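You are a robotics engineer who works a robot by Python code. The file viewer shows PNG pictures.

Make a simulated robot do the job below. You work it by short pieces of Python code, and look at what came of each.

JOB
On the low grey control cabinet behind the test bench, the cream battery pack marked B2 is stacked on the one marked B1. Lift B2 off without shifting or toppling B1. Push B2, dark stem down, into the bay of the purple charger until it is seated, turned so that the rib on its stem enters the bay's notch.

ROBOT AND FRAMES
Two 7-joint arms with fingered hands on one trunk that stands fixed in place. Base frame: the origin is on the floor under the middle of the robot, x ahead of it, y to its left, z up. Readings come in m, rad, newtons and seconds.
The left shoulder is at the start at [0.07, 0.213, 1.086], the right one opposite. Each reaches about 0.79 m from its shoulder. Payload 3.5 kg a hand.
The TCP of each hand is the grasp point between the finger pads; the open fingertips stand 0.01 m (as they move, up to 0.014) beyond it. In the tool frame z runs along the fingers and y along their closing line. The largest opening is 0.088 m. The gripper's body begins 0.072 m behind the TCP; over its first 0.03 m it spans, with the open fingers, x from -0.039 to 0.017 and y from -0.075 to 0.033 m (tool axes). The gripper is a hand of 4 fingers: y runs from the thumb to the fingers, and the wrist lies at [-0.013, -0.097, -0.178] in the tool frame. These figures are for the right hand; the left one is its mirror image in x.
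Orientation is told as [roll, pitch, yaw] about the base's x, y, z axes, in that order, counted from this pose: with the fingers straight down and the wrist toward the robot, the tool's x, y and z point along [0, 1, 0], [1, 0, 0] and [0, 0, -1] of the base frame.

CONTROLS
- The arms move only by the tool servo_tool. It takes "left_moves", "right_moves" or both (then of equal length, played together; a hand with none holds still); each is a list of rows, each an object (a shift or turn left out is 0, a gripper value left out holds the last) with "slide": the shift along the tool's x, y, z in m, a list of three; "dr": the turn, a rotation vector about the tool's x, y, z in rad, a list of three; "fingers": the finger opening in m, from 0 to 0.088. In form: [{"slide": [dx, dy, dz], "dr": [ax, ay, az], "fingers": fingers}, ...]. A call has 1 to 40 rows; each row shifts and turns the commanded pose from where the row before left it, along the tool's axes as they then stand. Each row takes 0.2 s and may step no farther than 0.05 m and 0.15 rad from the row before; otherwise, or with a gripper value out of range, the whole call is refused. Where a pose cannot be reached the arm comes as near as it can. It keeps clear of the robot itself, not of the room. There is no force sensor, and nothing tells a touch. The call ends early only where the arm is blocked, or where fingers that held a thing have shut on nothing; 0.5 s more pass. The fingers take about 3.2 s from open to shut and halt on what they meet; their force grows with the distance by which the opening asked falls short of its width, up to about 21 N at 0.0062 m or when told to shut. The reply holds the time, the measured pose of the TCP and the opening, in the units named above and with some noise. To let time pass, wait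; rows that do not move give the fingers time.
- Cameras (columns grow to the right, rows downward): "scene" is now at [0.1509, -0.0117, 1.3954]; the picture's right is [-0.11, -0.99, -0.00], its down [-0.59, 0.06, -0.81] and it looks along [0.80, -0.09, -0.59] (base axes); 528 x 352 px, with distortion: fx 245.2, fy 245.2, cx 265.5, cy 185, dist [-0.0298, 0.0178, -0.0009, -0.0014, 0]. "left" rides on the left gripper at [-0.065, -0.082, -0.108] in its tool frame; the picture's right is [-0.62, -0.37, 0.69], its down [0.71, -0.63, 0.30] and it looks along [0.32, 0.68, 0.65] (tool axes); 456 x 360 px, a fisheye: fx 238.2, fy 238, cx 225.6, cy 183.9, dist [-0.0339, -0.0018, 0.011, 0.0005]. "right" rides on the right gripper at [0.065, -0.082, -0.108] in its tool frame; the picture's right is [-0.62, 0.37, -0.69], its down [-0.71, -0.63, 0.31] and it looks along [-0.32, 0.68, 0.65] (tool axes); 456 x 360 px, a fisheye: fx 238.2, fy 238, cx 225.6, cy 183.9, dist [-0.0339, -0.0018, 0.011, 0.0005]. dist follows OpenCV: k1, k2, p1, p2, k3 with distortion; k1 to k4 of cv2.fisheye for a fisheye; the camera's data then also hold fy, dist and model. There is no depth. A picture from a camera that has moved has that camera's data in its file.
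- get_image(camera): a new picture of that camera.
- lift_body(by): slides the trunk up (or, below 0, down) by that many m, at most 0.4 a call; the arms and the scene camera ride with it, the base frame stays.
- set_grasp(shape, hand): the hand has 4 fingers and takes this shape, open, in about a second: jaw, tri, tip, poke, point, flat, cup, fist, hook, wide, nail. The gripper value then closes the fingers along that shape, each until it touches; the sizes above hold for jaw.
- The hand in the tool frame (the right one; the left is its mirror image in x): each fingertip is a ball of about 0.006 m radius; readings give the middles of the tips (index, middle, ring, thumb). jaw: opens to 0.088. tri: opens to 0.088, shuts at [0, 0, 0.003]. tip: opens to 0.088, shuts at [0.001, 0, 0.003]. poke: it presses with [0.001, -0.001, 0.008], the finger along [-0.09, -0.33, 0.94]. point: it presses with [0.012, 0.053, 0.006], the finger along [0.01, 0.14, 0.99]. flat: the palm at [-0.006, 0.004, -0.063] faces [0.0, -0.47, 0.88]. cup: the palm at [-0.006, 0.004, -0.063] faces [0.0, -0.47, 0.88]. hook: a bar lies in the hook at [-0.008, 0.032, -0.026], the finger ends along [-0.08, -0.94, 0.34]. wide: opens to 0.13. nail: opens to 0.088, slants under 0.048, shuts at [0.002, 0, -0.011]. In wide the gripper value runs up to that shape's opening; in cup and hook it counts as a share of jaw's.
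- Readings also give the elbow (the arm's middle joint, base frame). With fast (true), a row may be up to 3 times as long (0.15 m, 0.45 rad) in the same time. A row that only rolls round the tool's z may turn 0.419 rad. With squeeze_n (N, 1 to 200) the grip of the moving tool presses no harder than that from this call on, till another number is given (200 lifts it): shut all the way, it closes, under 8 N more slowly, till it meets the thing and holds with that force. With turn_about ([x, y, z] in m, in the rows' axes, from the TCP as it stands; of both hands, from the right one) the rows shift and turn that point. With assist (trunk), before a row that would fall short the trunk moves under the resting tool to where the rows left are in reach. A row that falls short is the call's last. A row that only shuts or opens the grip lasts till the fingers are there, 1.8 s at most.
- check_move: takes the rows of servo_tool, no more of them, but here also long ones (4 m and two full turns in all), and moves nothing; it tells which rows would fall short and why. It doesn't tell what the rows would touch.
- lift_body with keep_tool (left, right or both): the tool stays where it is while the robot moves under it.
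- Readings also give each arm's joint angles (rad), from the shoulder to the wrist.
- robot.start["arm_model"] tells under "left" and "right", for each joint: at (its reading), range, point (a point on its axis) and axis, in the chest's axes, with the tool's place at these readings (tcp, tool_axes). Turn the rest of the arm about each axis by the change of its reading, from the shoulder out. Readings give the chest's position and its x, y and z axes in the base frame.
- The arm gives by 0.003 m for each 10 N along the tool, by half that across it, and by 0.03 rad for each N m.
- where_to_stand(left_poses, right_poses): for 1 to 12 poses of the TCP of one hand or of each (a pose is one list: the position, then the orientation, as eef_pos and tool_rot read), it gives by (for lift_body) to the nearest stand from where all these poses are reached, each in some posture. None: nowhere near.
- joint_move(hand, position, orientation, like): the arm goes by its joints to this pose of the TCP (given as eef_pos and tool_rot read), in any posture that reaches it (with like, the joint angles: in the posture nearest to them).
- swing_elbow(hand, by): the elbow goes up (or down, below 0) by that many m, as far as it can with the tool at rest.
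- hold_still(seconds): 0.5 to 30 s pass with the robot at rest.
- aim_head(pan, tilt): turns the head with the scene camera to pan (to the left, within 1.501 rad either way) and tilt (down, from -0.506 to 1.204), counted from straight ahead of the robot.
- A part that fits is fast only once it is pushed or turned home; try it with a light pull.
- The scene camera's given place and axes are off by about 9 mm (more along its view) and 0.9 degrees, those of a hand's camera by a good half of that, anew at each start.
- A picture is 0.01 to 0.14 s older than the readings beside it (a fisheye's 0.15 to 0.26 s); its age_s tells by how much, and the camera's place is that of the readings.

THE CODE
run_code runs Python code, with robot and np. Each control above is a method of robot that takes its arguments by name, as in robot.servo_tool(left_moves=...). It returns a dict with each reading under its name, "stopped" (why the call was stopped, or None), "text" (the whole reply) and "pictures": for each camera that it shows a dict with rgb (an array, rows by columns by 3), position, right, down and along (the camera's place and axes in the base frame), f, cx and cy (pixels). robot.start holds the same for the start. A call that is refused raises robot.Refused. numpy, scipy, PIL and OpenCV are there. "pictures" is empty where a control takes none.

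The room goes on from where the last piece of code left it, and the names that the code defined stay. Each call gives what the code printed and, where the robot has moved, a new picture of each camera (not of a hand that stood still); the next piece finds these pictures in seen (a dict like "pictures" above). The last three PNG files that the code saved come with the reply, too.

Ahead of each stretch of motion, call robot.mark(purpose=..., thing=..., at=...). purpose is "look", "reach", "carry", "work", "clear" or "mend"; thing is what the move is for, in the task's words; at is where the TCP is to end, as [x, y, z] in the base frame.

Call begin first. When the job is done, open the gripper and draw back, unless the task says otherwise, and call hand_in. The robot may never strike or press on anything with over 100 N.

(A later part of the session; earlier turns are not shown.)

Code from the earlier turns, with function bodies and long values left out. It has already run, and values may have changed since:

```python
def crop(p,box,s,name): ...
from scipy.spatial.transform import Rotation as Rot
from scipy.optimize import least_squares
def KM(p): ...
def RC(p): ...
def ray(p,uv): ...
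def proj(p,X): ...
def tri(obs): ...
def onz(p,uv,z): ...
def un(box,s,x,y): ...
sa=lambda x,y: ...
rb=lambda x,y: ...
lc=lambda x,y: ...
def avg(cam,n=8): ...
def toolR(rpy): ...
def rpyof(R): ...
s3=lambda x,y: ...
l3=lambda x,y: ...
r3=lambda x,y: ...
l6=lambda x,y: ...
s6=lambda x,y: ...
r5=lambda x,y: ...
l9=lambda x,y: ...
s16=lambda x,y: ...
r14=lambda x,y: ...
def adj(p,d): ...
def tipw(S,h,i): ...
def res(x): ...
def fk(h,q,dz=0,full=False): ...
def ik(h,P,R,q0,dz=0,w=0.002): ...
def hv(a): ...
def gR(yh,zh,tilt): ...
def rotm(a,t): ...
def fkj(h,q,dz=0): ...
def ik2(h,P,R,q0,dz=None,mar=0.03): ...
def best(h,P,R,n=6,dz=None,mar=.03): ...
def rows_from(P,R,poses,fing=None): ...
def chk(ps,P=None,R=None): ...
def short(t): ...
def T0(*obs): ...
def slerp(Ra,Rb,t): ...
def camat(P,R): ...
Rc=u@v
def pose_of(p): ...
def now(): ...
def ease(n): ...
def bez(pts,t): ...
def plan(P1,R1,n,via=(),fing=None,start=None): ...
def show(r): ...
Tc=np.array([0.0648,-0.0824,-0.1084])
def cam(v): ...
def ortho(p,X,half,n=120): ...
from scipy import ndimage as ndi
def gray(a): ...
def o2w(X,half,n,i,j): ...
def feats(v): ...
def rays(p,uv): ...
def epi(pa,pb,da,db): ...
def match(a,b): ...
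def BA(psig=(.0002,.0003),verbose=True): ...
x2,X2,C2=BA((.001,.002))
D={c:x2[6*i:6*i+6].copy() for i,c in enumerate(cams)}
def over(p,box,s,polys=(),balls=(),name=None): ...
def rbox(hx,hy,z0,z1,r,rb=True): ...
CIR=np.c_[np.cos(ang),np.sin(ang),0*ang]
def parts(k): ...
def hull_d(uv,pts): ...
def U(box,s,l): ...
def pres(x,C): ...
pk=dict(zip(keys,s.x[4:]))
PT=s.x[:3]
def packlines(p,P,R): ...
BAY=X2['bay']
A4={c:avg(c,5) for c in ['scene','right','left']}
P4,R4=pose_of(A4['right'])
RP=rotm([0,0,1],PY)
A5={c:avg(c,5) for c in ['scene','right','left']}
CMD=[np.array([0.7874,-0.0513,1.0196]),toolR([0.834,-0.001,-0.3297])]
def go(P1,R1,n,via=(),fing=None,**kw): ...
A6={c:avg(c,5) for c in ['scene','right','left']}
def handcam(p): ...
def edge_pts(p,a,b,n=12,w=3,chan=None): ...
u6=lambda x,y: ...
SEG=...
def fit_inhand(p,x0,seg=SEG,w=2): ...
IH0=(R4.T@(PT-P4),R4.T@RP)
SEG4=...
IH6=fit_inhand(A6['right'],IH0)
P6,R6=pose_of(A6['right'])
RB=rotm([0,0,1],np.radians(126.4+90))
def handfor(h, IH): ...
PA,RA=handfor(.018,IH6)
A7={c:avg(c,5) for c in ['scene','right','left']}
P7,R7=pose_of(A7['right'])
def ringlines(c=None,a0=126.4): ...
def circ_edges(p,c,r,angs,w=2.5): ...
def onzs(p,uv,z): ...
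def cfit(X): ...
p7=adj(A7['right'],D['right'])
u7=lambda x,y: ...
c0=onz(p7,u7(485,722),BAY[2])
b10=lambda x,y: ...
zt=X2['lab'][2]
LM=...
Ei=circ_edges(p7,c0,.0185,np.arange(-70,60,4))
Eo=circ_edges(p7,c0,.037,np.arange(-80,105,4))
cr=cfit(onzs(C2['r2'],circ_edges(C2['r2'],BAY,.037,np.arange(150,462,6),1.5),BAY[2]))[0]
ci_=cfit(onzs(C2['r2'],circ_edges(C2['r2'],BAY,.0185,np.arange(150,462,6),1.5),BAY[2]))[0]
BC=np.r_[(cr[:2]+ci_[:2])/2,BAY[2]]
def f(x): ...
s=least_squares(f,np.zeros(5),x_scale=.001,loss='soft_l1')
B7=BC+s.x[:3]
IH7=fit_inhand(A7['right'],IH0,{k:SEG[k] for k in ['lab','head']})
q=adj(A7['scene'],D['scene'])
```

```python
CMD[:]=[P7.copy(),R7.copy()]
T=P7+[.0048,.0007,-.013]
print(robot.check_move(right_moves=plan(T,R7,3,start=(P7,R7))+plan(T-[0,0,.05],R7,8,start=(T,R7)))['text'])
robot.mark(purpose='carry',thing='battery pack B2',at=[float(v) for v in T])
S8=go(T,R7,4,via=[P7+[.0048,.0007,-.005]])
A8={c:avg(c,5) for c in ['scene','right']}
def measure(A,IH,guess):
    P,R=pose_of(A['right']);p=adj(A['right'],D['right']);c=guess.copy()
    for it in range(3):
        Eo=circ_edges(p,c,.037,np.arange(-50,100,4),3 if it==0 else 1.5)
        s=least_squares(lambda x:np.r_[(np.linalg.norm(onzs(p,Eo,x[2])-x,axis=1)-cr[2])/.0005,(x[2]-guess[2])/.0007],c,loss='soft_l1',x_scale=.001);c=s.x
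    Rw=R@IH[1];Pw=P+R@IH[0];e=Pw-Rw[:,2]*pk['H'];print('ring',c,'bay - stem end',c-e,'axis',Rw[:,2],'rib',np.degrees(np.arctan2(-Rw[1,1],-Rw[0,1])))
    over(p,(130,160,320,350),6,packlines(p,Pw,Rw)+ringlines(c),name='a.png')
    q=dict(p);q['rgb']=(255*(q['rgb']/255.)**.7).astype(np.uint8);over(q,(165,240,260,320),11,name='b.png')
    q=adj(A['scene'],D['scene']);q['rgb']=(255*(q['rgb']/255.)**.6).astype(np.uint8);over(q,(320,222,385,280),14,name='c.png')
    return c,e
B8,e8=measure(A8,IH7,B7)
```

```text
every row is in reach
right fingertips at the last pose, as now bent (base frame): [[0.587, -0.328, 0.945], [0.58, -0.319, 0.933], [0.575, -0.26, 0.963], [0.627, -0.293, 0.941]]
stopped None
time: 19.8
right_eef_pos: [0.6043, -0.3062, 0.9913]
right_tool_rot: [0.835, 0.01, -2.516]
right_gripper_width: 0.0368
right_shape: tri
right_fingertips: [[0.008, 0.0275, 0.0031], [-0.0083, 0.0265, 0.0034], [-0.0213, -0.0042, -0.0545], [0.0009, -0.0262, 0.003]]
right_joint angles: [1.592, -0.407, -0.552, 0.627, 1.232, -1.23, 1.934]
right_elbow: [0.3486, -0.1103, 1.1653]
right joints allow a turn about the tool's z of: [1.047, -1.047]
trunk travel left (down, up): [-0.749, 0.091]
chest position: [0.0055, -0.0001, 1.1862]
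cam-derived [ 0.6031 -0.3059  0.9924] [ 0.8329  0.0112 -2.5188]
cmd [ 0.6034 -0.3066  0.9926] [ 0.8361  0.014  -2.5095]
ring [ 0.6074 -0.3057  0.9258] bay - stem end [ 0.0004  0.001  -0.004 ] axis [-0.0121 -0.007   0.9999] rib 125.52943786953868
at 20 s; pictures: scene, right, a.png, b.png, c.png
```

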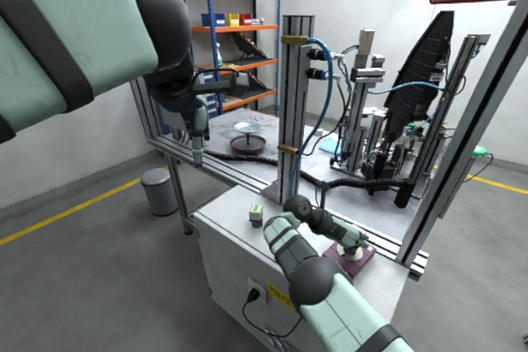

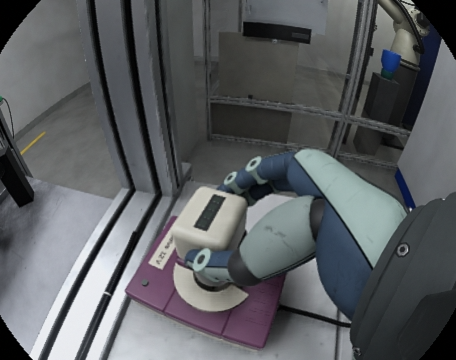

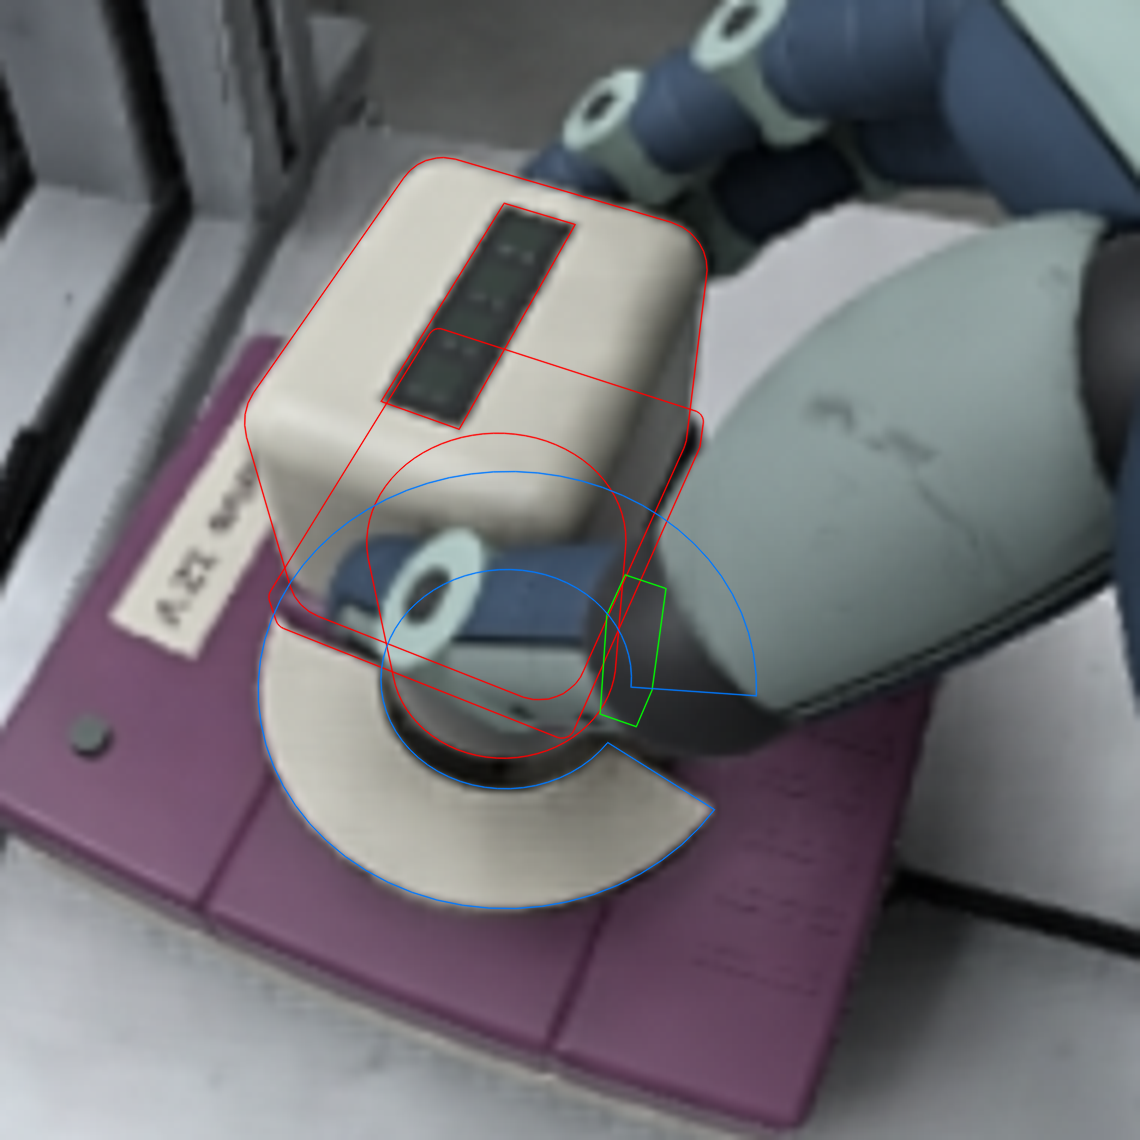

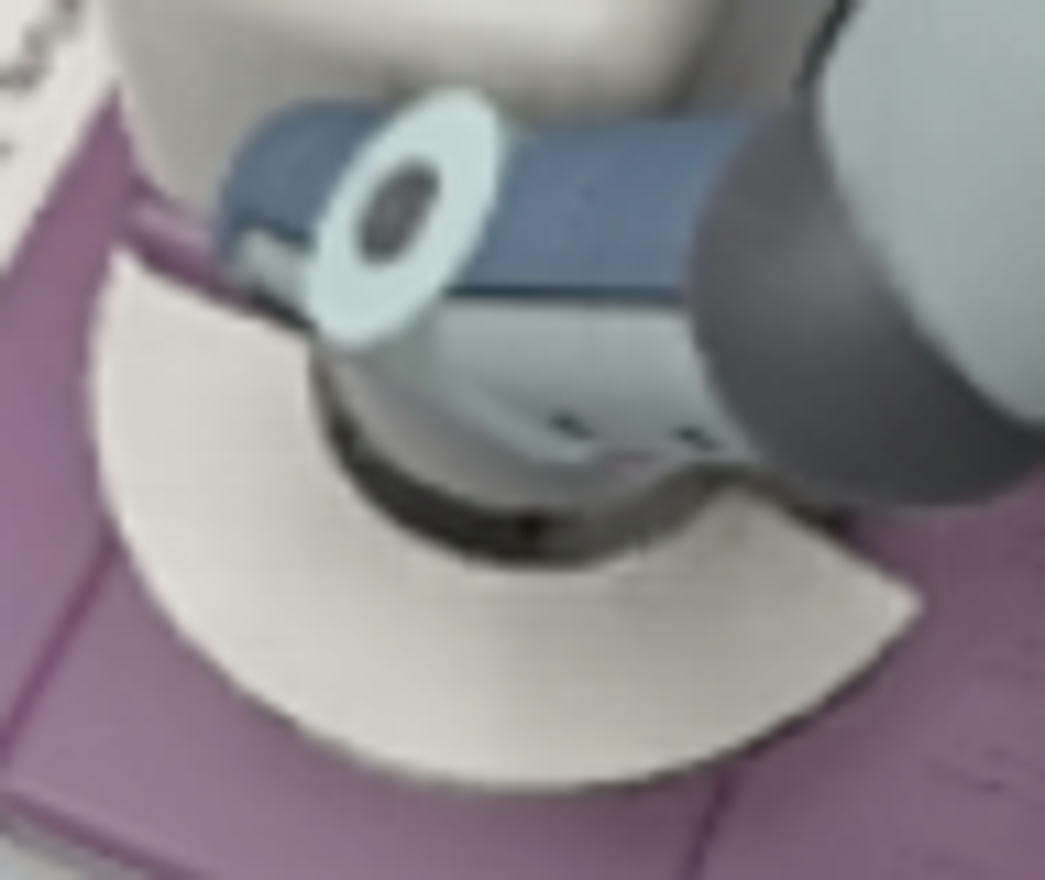

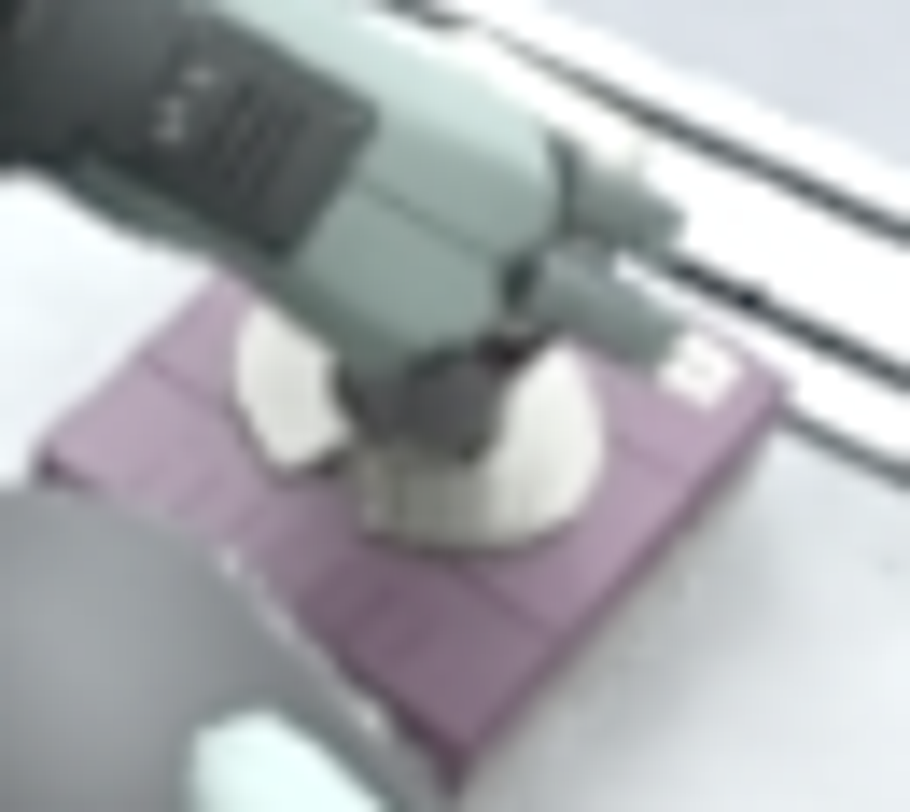

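```python
q7=dict(p7);q7['position']=p7['position']-(B7-BC)
print('contact pin',tri([(C2['r2'],b10(531,441)),(q7,un((180,255),14,427,539))]),BC)
T=CMD[0]+[.0005,.001,-.022]
robot.mark(purpose='work',thing='battery pack B2 into the charger bay',at=[float(v) for v in T])
S9=go(T,CMD[1],7,via=[CMD[0]+[.0005,.001,-.001],CMD[0]+[.0005,.001,-.012]])
A9={c:avg(c,5) for c in ['scene','right']}
IH9=fit_inhand(A9['right'],IH0,{k:SEG[k] for k in ['lab','head']})
B9,e9=measure(A9,IH7,B8)
```

```text
contact pin (array([ 0.6077, -0.3038,  0.8987]), [0.0002, 0.0002]) [ 0.6041 -0.3069  0.9239]
stopped None
time: 21.4
right_eef_pos: [0.6054, -0.3044, 0.9757]
right_tool_rot: [0.844, 0.017, -2.513]
right_gripper_width: 0.0274
right_shape: tri
right_fingertips: [[0.0069, 0.0086, -0.0012], [-0.008, 0.0275, 0.003], [-0.0213, -0.0042, -0.0545], [0.005, -0.0186, 0.0024]]
right_joint angles: [1.539, -0.401, -0.586, 0.588, 1.19, -1.241, 1.995]
right_elbow: [0.348, -0.1112, 1.1557]
right joints allow a turn about the tool's z of: [1.047, -1.222]
trunk travel left (down, up): [-0.749, 0.091]
chest position: [0.0028, 0.0009, 1.1858]
cam-derived [ 0.6056 -0.3035  0.9772] [ 0.8456  0.016  -2.5133]
cmd [ 0.6039 -0.3056  0.9706] [ 0.8361  0.014  -2.5095]
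delta [ 0.0026  0.0016 -0.0039  0.1236 -0.0858 -0.0239] rms px 1.3717107578068495 sd [0.0004 0.0002 0.0006 0.0139 0.0098 0.0092]
ring [ 0.6079 -0.3052  0.9253] bay - stem end [-0.0023 -0.0006  0.0108] axis [-0.0234  0.0004  0.9997] rib 125.83245841350296
at 21 s; pictures: scene, right, a.png, b.png, c.png
```

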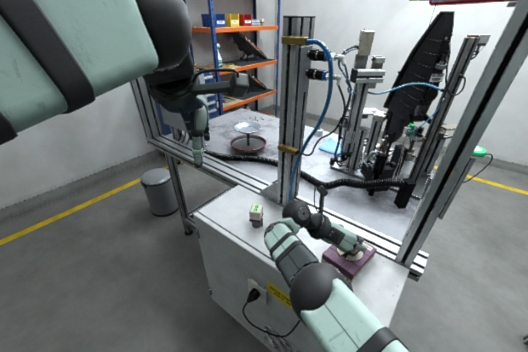

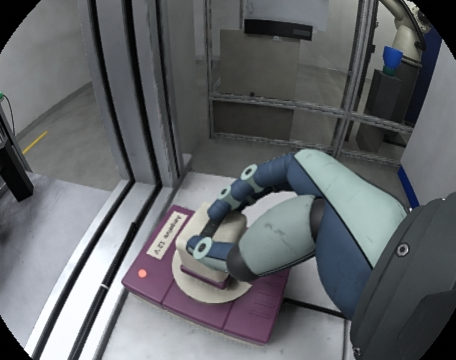

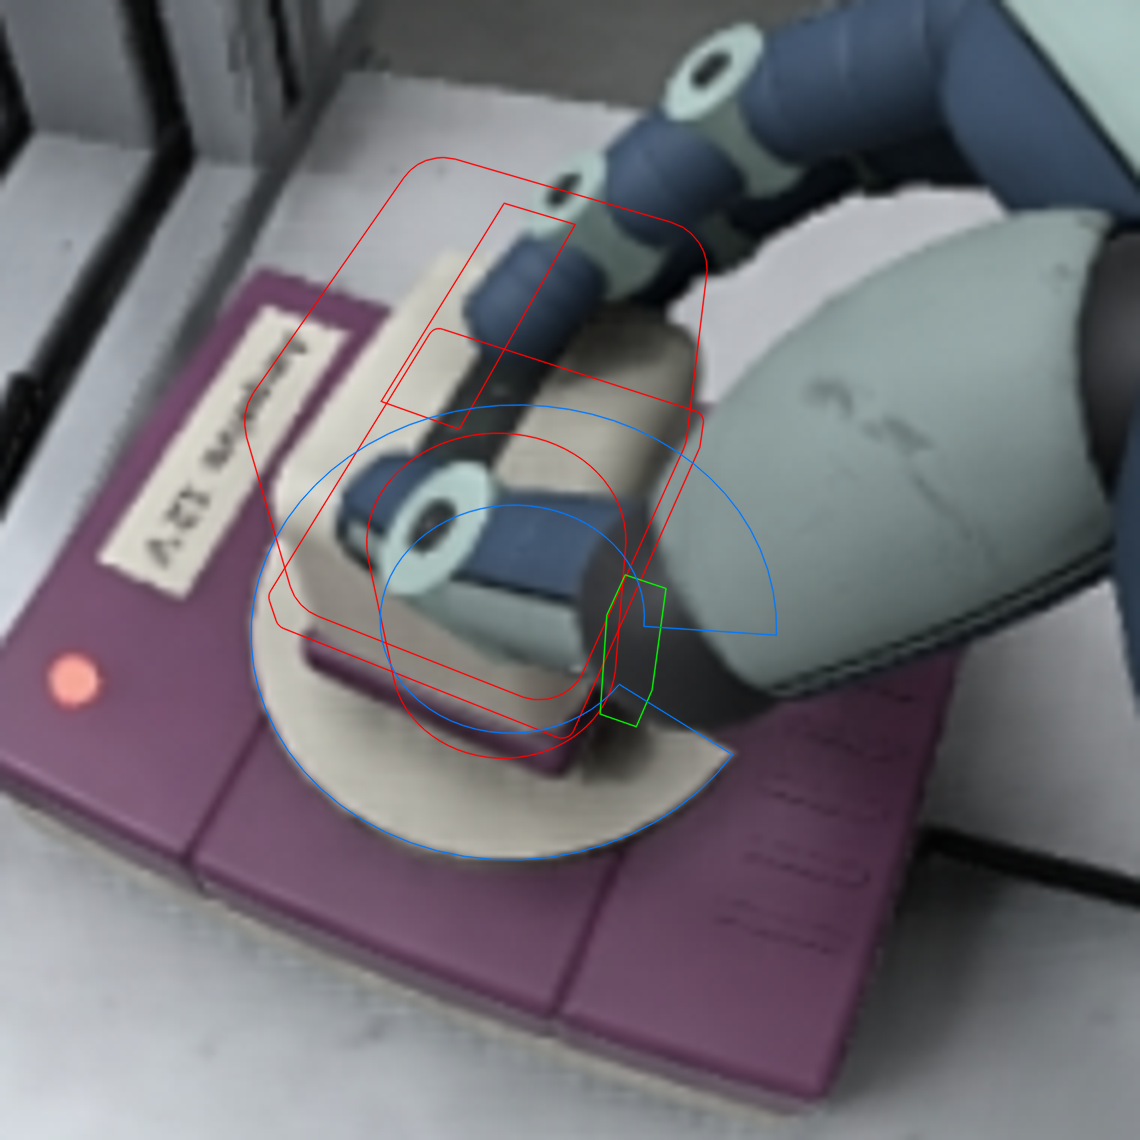

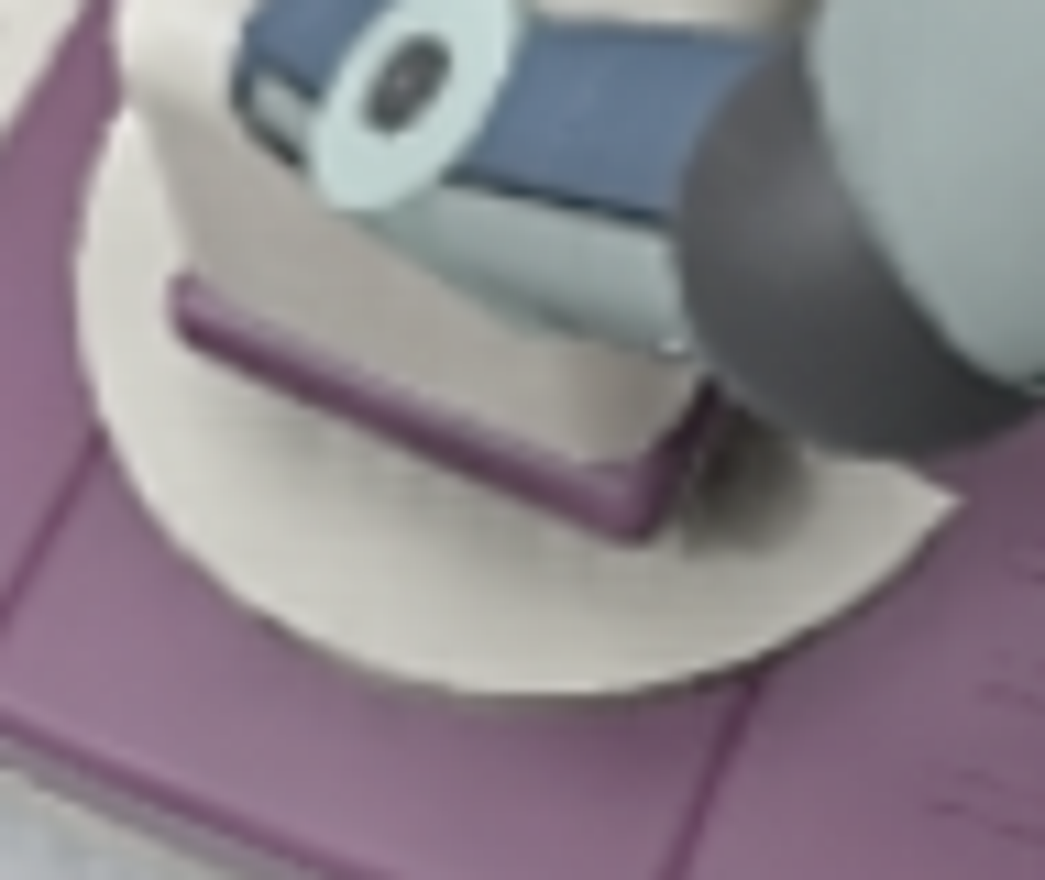

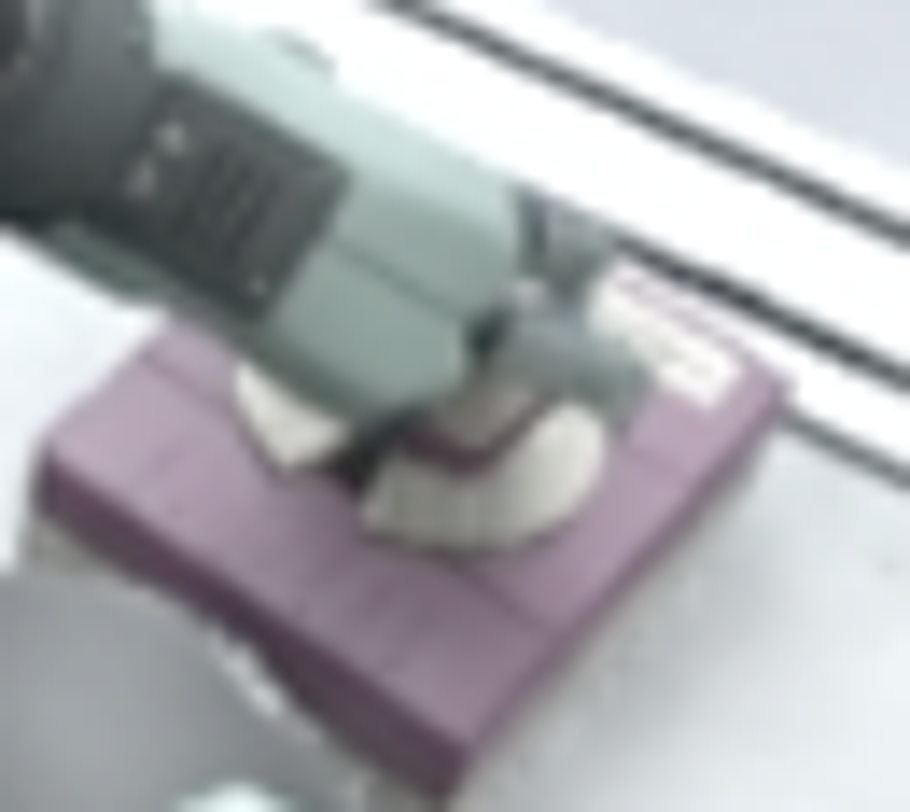

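```python
p9=adj(A9['right'],D['right']);P9,R9=pose_of(A9['right']);u11=lambda x,y:un((165,240),11,x,y)
E={'fl':np.vstack([edge_pts(p9,u11(200,355),u11(605,538),w=1.5),[u11(168,305),u11(640,546)]]),
   'head':np.vstack([edge_pts(p9,u7(290,452),u7(380,325),w=1.5),edge_pts(p9,u7(272,495),u7(276,525),3,w=1.5),[u7(702,375),u7(685,330)]]),
   'lab':np.vstack([edge_pts(p9,u7(425,440),u7(470,365),6,w=1.5),edge_pts(p9,u7(497,450),u7(535,385),6,w=1.5)])}
pt=parts(pk)
def f(x):
    R=Rot.from_rotvec(x[3:]).as_matrix()@RB
    return np.r_[np.concatenate([hull_d(proj(p9,pt[n]@R.T+B9+x[:3]),u) for n,u in E.items()])/.5,x[3:]/.1]
s=least_squares(f,[0,0,.052,0,0,0],x_scale=.001,loss='soft_l1');print('top - ring centre',s.x[:3],'turn',np.degrees(s.x[3:]),'stem depth',pk['H']-s.x[2],s.fun.std())
TOP9=B9+s.x[:3];RW9=Rot.from_rotvec(s.x[3:]).as_matrix()@RB
for t in S9['right_fingertips']: print(RW9.T@(P9+R9@np.array(t)-TOP9))
over(p9,(130,160,320,350),6,packlines(p9,TOP9,RW9)+ringlines(B9),name='a.png')
# depth of the bay's floor from the earlier pictures
over(C2['r2'],(212,302,248,336),26,[(CIR*.0186+BC-[0,0,d],c) for d,c in((0,(0,120,255)),(.024,(255,0,0)),(.028,(0,255,0)),(.032,(255,255,0)))],name='b.png')
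q=dict(C2['r0']);q['rgb']=(255*(q['rgb']/255.)**.5).astype(np.uint8)
over(q,(148,138,176,166),30,[(CIR*.0186+BC-[0,0,d],c) for d,c in((0,(0,120,255)),(.024,(255,0,0)),(.028,(0,255,0)),(.032,(255,255,0)))],name='c.png');
```

```text
top - ring centre [-0.0001 -0.0001  0.0509] turn [-0.7958 -0.9375 -3.6631] stem depth 0.027448460765055374 0.6160213815409692
[0.0093 0.0015 0.0069]
[ 0.0284 -0.0044 -0.0072]
[-0.     -0.0574  0.0225]
[-0.018   0.0014  0.0033]
at 21 s; pictures: a.png, b.png, c.png
```

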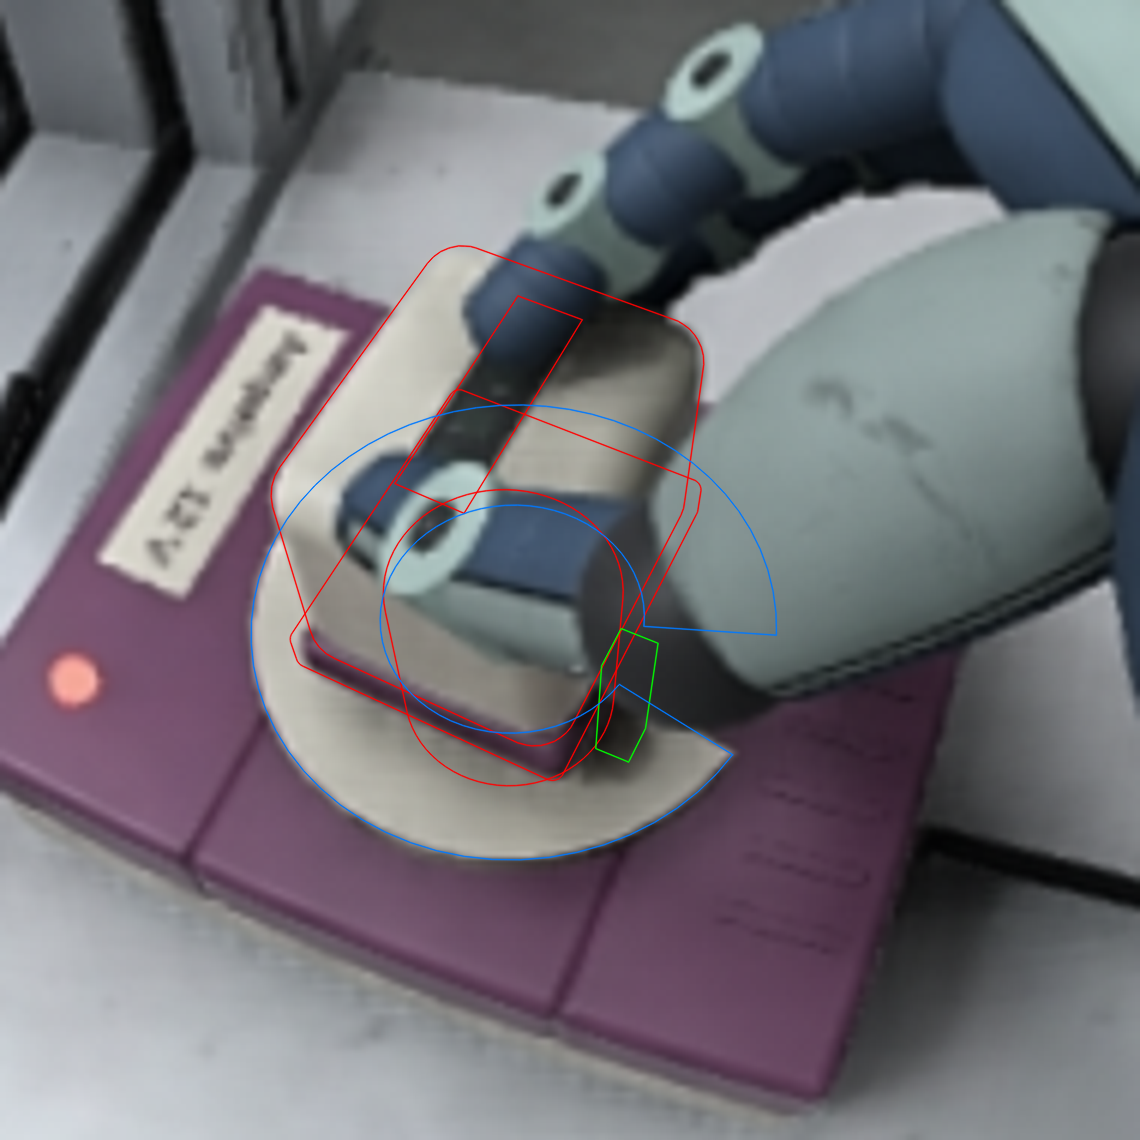

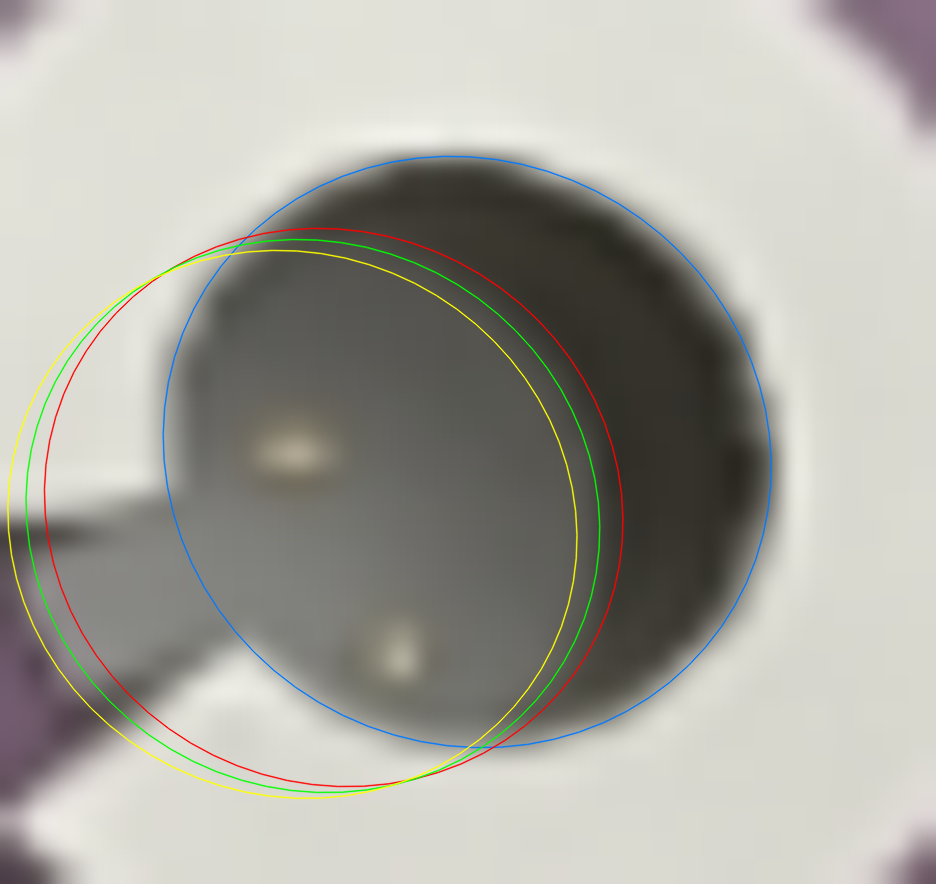

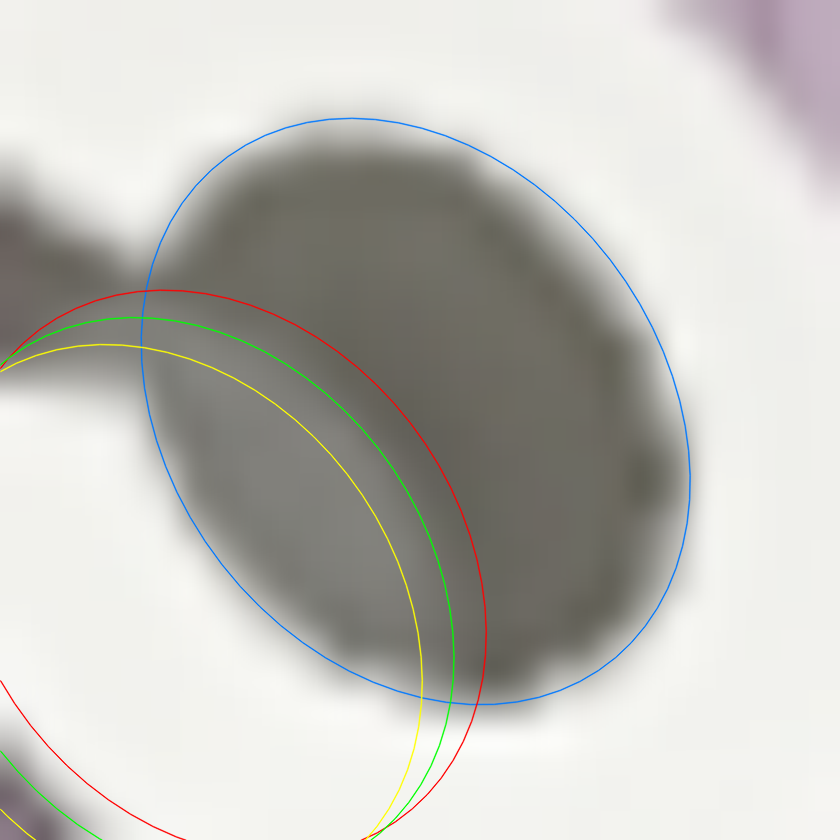

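```python
T=CMD[0]+[0,0,-.010]
robot.mark(purpose='work',thing='battery pack B2, check of its seat',at=[float(v) for v in T])
rows=[{'fingers':.058}]+plan(T,CMD[1],3,start=tuple(CMD))
print(robot.check_move(right_moves=rows)['text'])
S10=robot.servo_tool(right_moves=rows);CMD[0]=T;show(S10)
A10={c:avg(c,5) for c in ['scene','right']}
B10,_=measure(A10,IH7,B9)
p=adj(A10['right'],D['right']);P10,R10=pose_of(A10['right']);TOP10=TOP9-B9+B10
for t in S10['right_fingertips']: print(RW9.T@(P10+R10@np.array(t)-TOP10))
over(p,(130,160,320,350),6,packlines(p,TOP10,RW9)+ringlines(B10),name='a.png');
```

```text
every row is in reach
right fingertips at the last pose, as now bent (base frame): [[0.6, -0.312, 0.965], [0.581, -0.319, 0.952], [0.575, -0.258, 0.981], [0.622, -0.298, 0.962]]
stopped None
time: 23.2
right_eef_pos: [0.6054, -0.3062, 0.9601]
right_tool_rot: [0.836, 0.016, -2.515]
right_gripper_width: 0.0596
right_shape: tri
right_fingertips: [[0.0072, 0.0351, 0.0041], [-0.0062, 0.0347, 0.003], [-0.0202, -0.0059, -0.047], [-0.0003, -0.0362, 0.0019]]
right_joint angles: [1.508, -0.393, -0.59, 0.572, 1.173, -1.241, 2.021]
right_elbow: [0.3455, -0.1147, 1.1441]
right joints allow a turn about the tool's z of: [1.047, -1.396]
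trunk travel left (down, up): [-0.749, 0.091]
chest position: [0.0056, -0.0008, 1.1859]
cam-derived [ 0.6047 -0.3066  0.9619] [ 0.8364  0.0151 -2.5172]
ring [ 0.6077 -0.3066  0.9252] bay - stem end [-0.0011  0.0008  0.026 ] axis [-0.0174 -0.0064  0.9998] rib 125.61932179185699
[ 0.0371  0.0078 -0.012 ]
[ 0.0372 -0.0022 -0.021 ]
[-0.0007 -0.0503  0.0035]
[-0.0337 -0.0027 -0.0152]
at 23 s; pictures: scene, right, b.png, c.png, a.png
```

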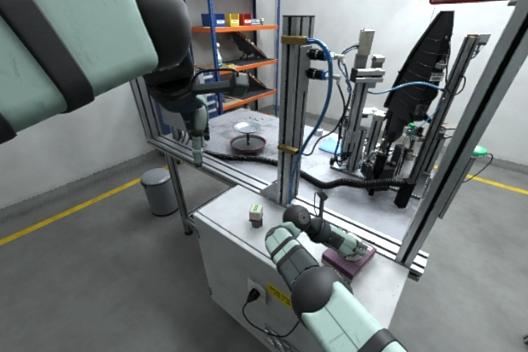

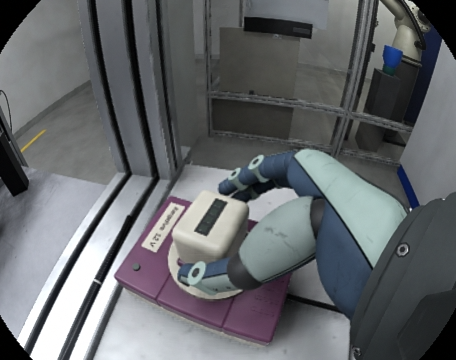

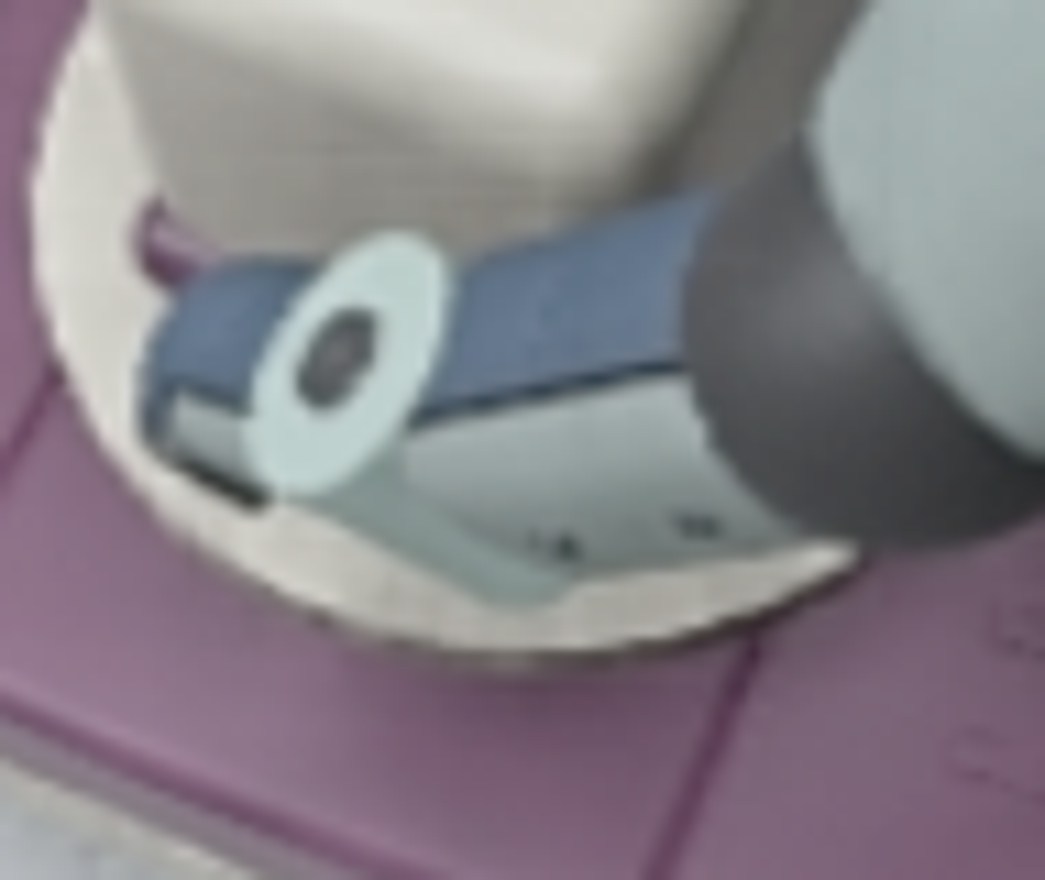

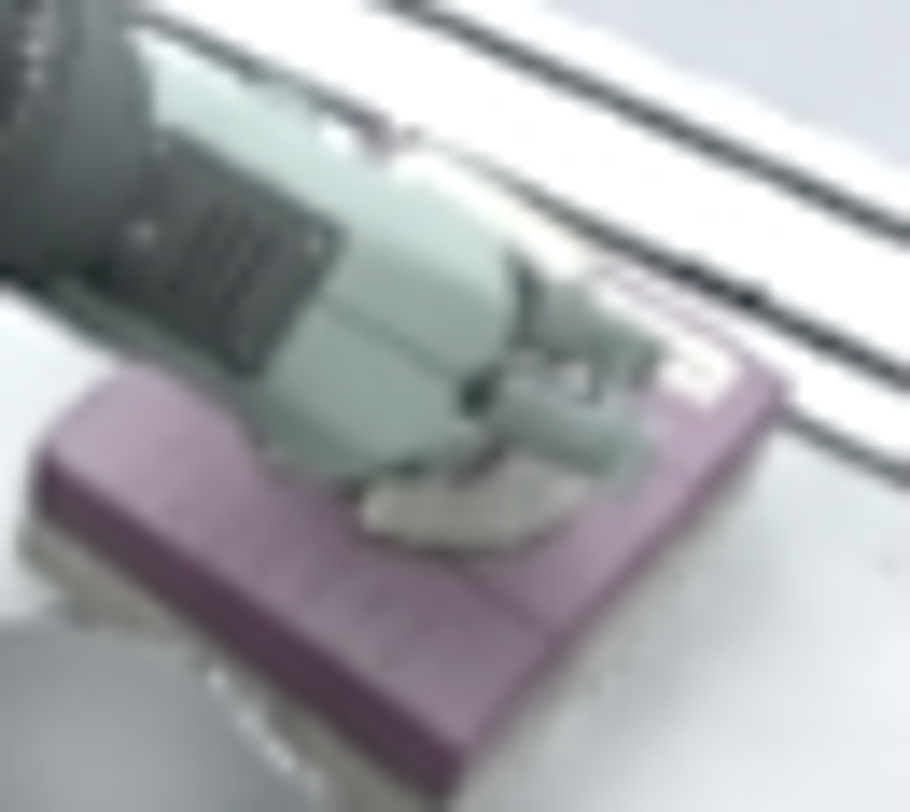

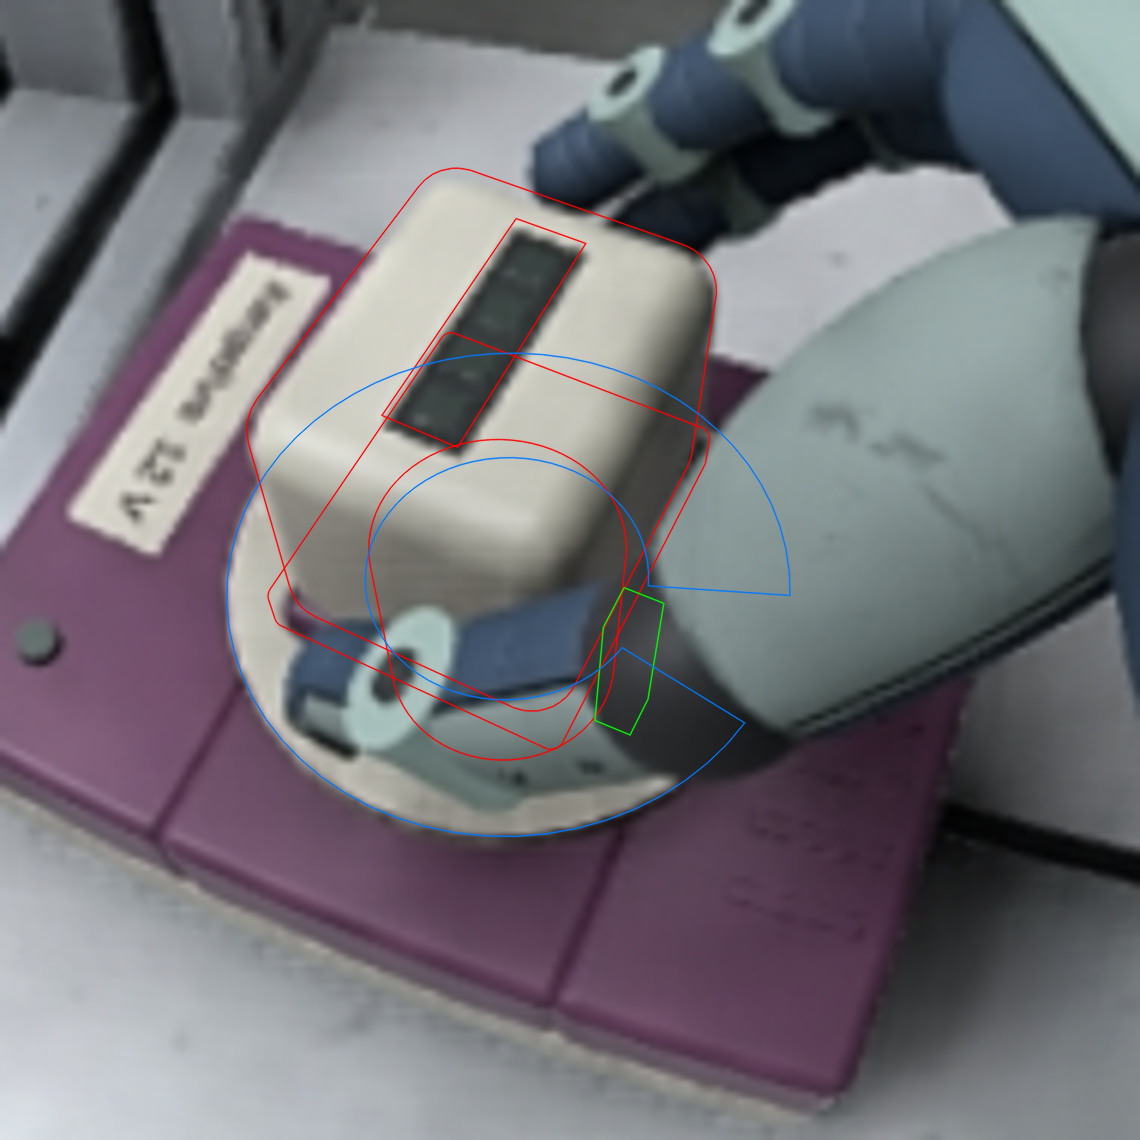

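```python
LEDW=onz(adj(A10['right'],D['right']),u7(36,640),.920)
def led():
    p=adj(robot.get_image(camera='right')['pictures']['right'],D['right']);u=proj(p,LEDW)[0].round().astype(int);return p['rgb'][u[1]-1:u[1]+2,u[0]-1:u[0]+2].reshape(-1,3).mean(0).round()
print(led())
for i in range(4):
    r=robot.hold_still(seconds=.5);c=led();print(r['time'],c)
    if c[0]>200: break
```

```text
[108. 119. 117.]
23.7 [ 93. 102. 101.]
24.2 [ 94. 104. 103.]
24.7 [109. 120. 119.]
25.2 [ 99. 110. 108.]
at 25 s; pictures: scene
```

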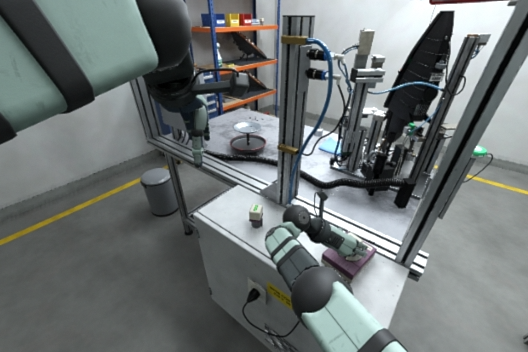

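```python
r=robot.hold_still(seconds=.7);print(r['time'],led())
A11={c:avg(c,5) for c in ['scene','right']}
def ringfit(p,guess,angs):
    c=guess.copy()
    for it in range(3):
        Eo=circ_edges(p,c,.037,angs,3 if it==0 else 1.5)
        c=least_squares(lambda x:np.r_[(np.linalg.norm(onzs(p,Eo,x[2])-x,axis=1)-cr[2])/.0005,(x[2]-guess[2])/.0007],c,loss='soft_l1',x_scale=.001).x
    return c
def autofit(p,P,R,edges,w=2):
    pt=parts(pk);x=np.zeros(6)
    E={n:np.vstack([edge_pts(p,u7(*a),u7(*b),w=w) for a,b in l]) for n,l in edges.items()}
    def f(x):
        Rr_=Rot.from_rotvec(x[3:]).as_matrix()@R
        return np.r_[np.concatenate([hull_d(proj(p,pt[n]@Rr_.T+P+x[:3]),u) for n,u in E.items()])/.5,x[3:]/.1]
    s=least_squares(f,[0,0,.051,0,0,0],x_scale=.001,loss='soft_l1');print('top - ring',s.x[:3],'turn',np.degrees(s.x[3:]),'depth',pk['H']-s.x[2],s.fun.std(),np.sqrt(np.diag(np.linalg.inv(s.jac.T@s.jac))))
    return P+s.x[:3],Rot.from_rotvec(s.x[3:]).as_matrix()@R
p11=adj(A11['right'],D['right']);B11=ringfit(p11,B10,np.arange(-45,85,4));print(B11)
TOP11,RW11=autofit(p11,B11,RB,{'lab':[((508,243),(396,408)),((525,230),(578,250)),((576,272),(470,436)),((394,427),(450,451))],'head':[((275,390),(335,305)),((385,238),(412,203)),((256,470),(262,490)),((615,227),(680,250)),((714,310),(709,380))]})
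over(p11,(130,160,320,350),6,packlines(p11,TOP11,RW11)+ringlines(B11),name='a.png');crop(p11,(110,160,310,350),6,'b.png');crop(A9['right'],(110,160,310,350),6,'c.png')
```

```text
25.9 [ 96. 105. 105.]
[ 0.6075 -0.3066  0.9251]
top - ring [0.0005 0.0015 0.0517] turn [ 0.3982 -0.8784 -3.457 ] depth 0.026608036020094566 0.6179663609999273 [0.0001 0.0003 0.0004 0.0099 0.0062 0.0074]
at 26 s; pictures: scene, a.png, b.png, c.png
```

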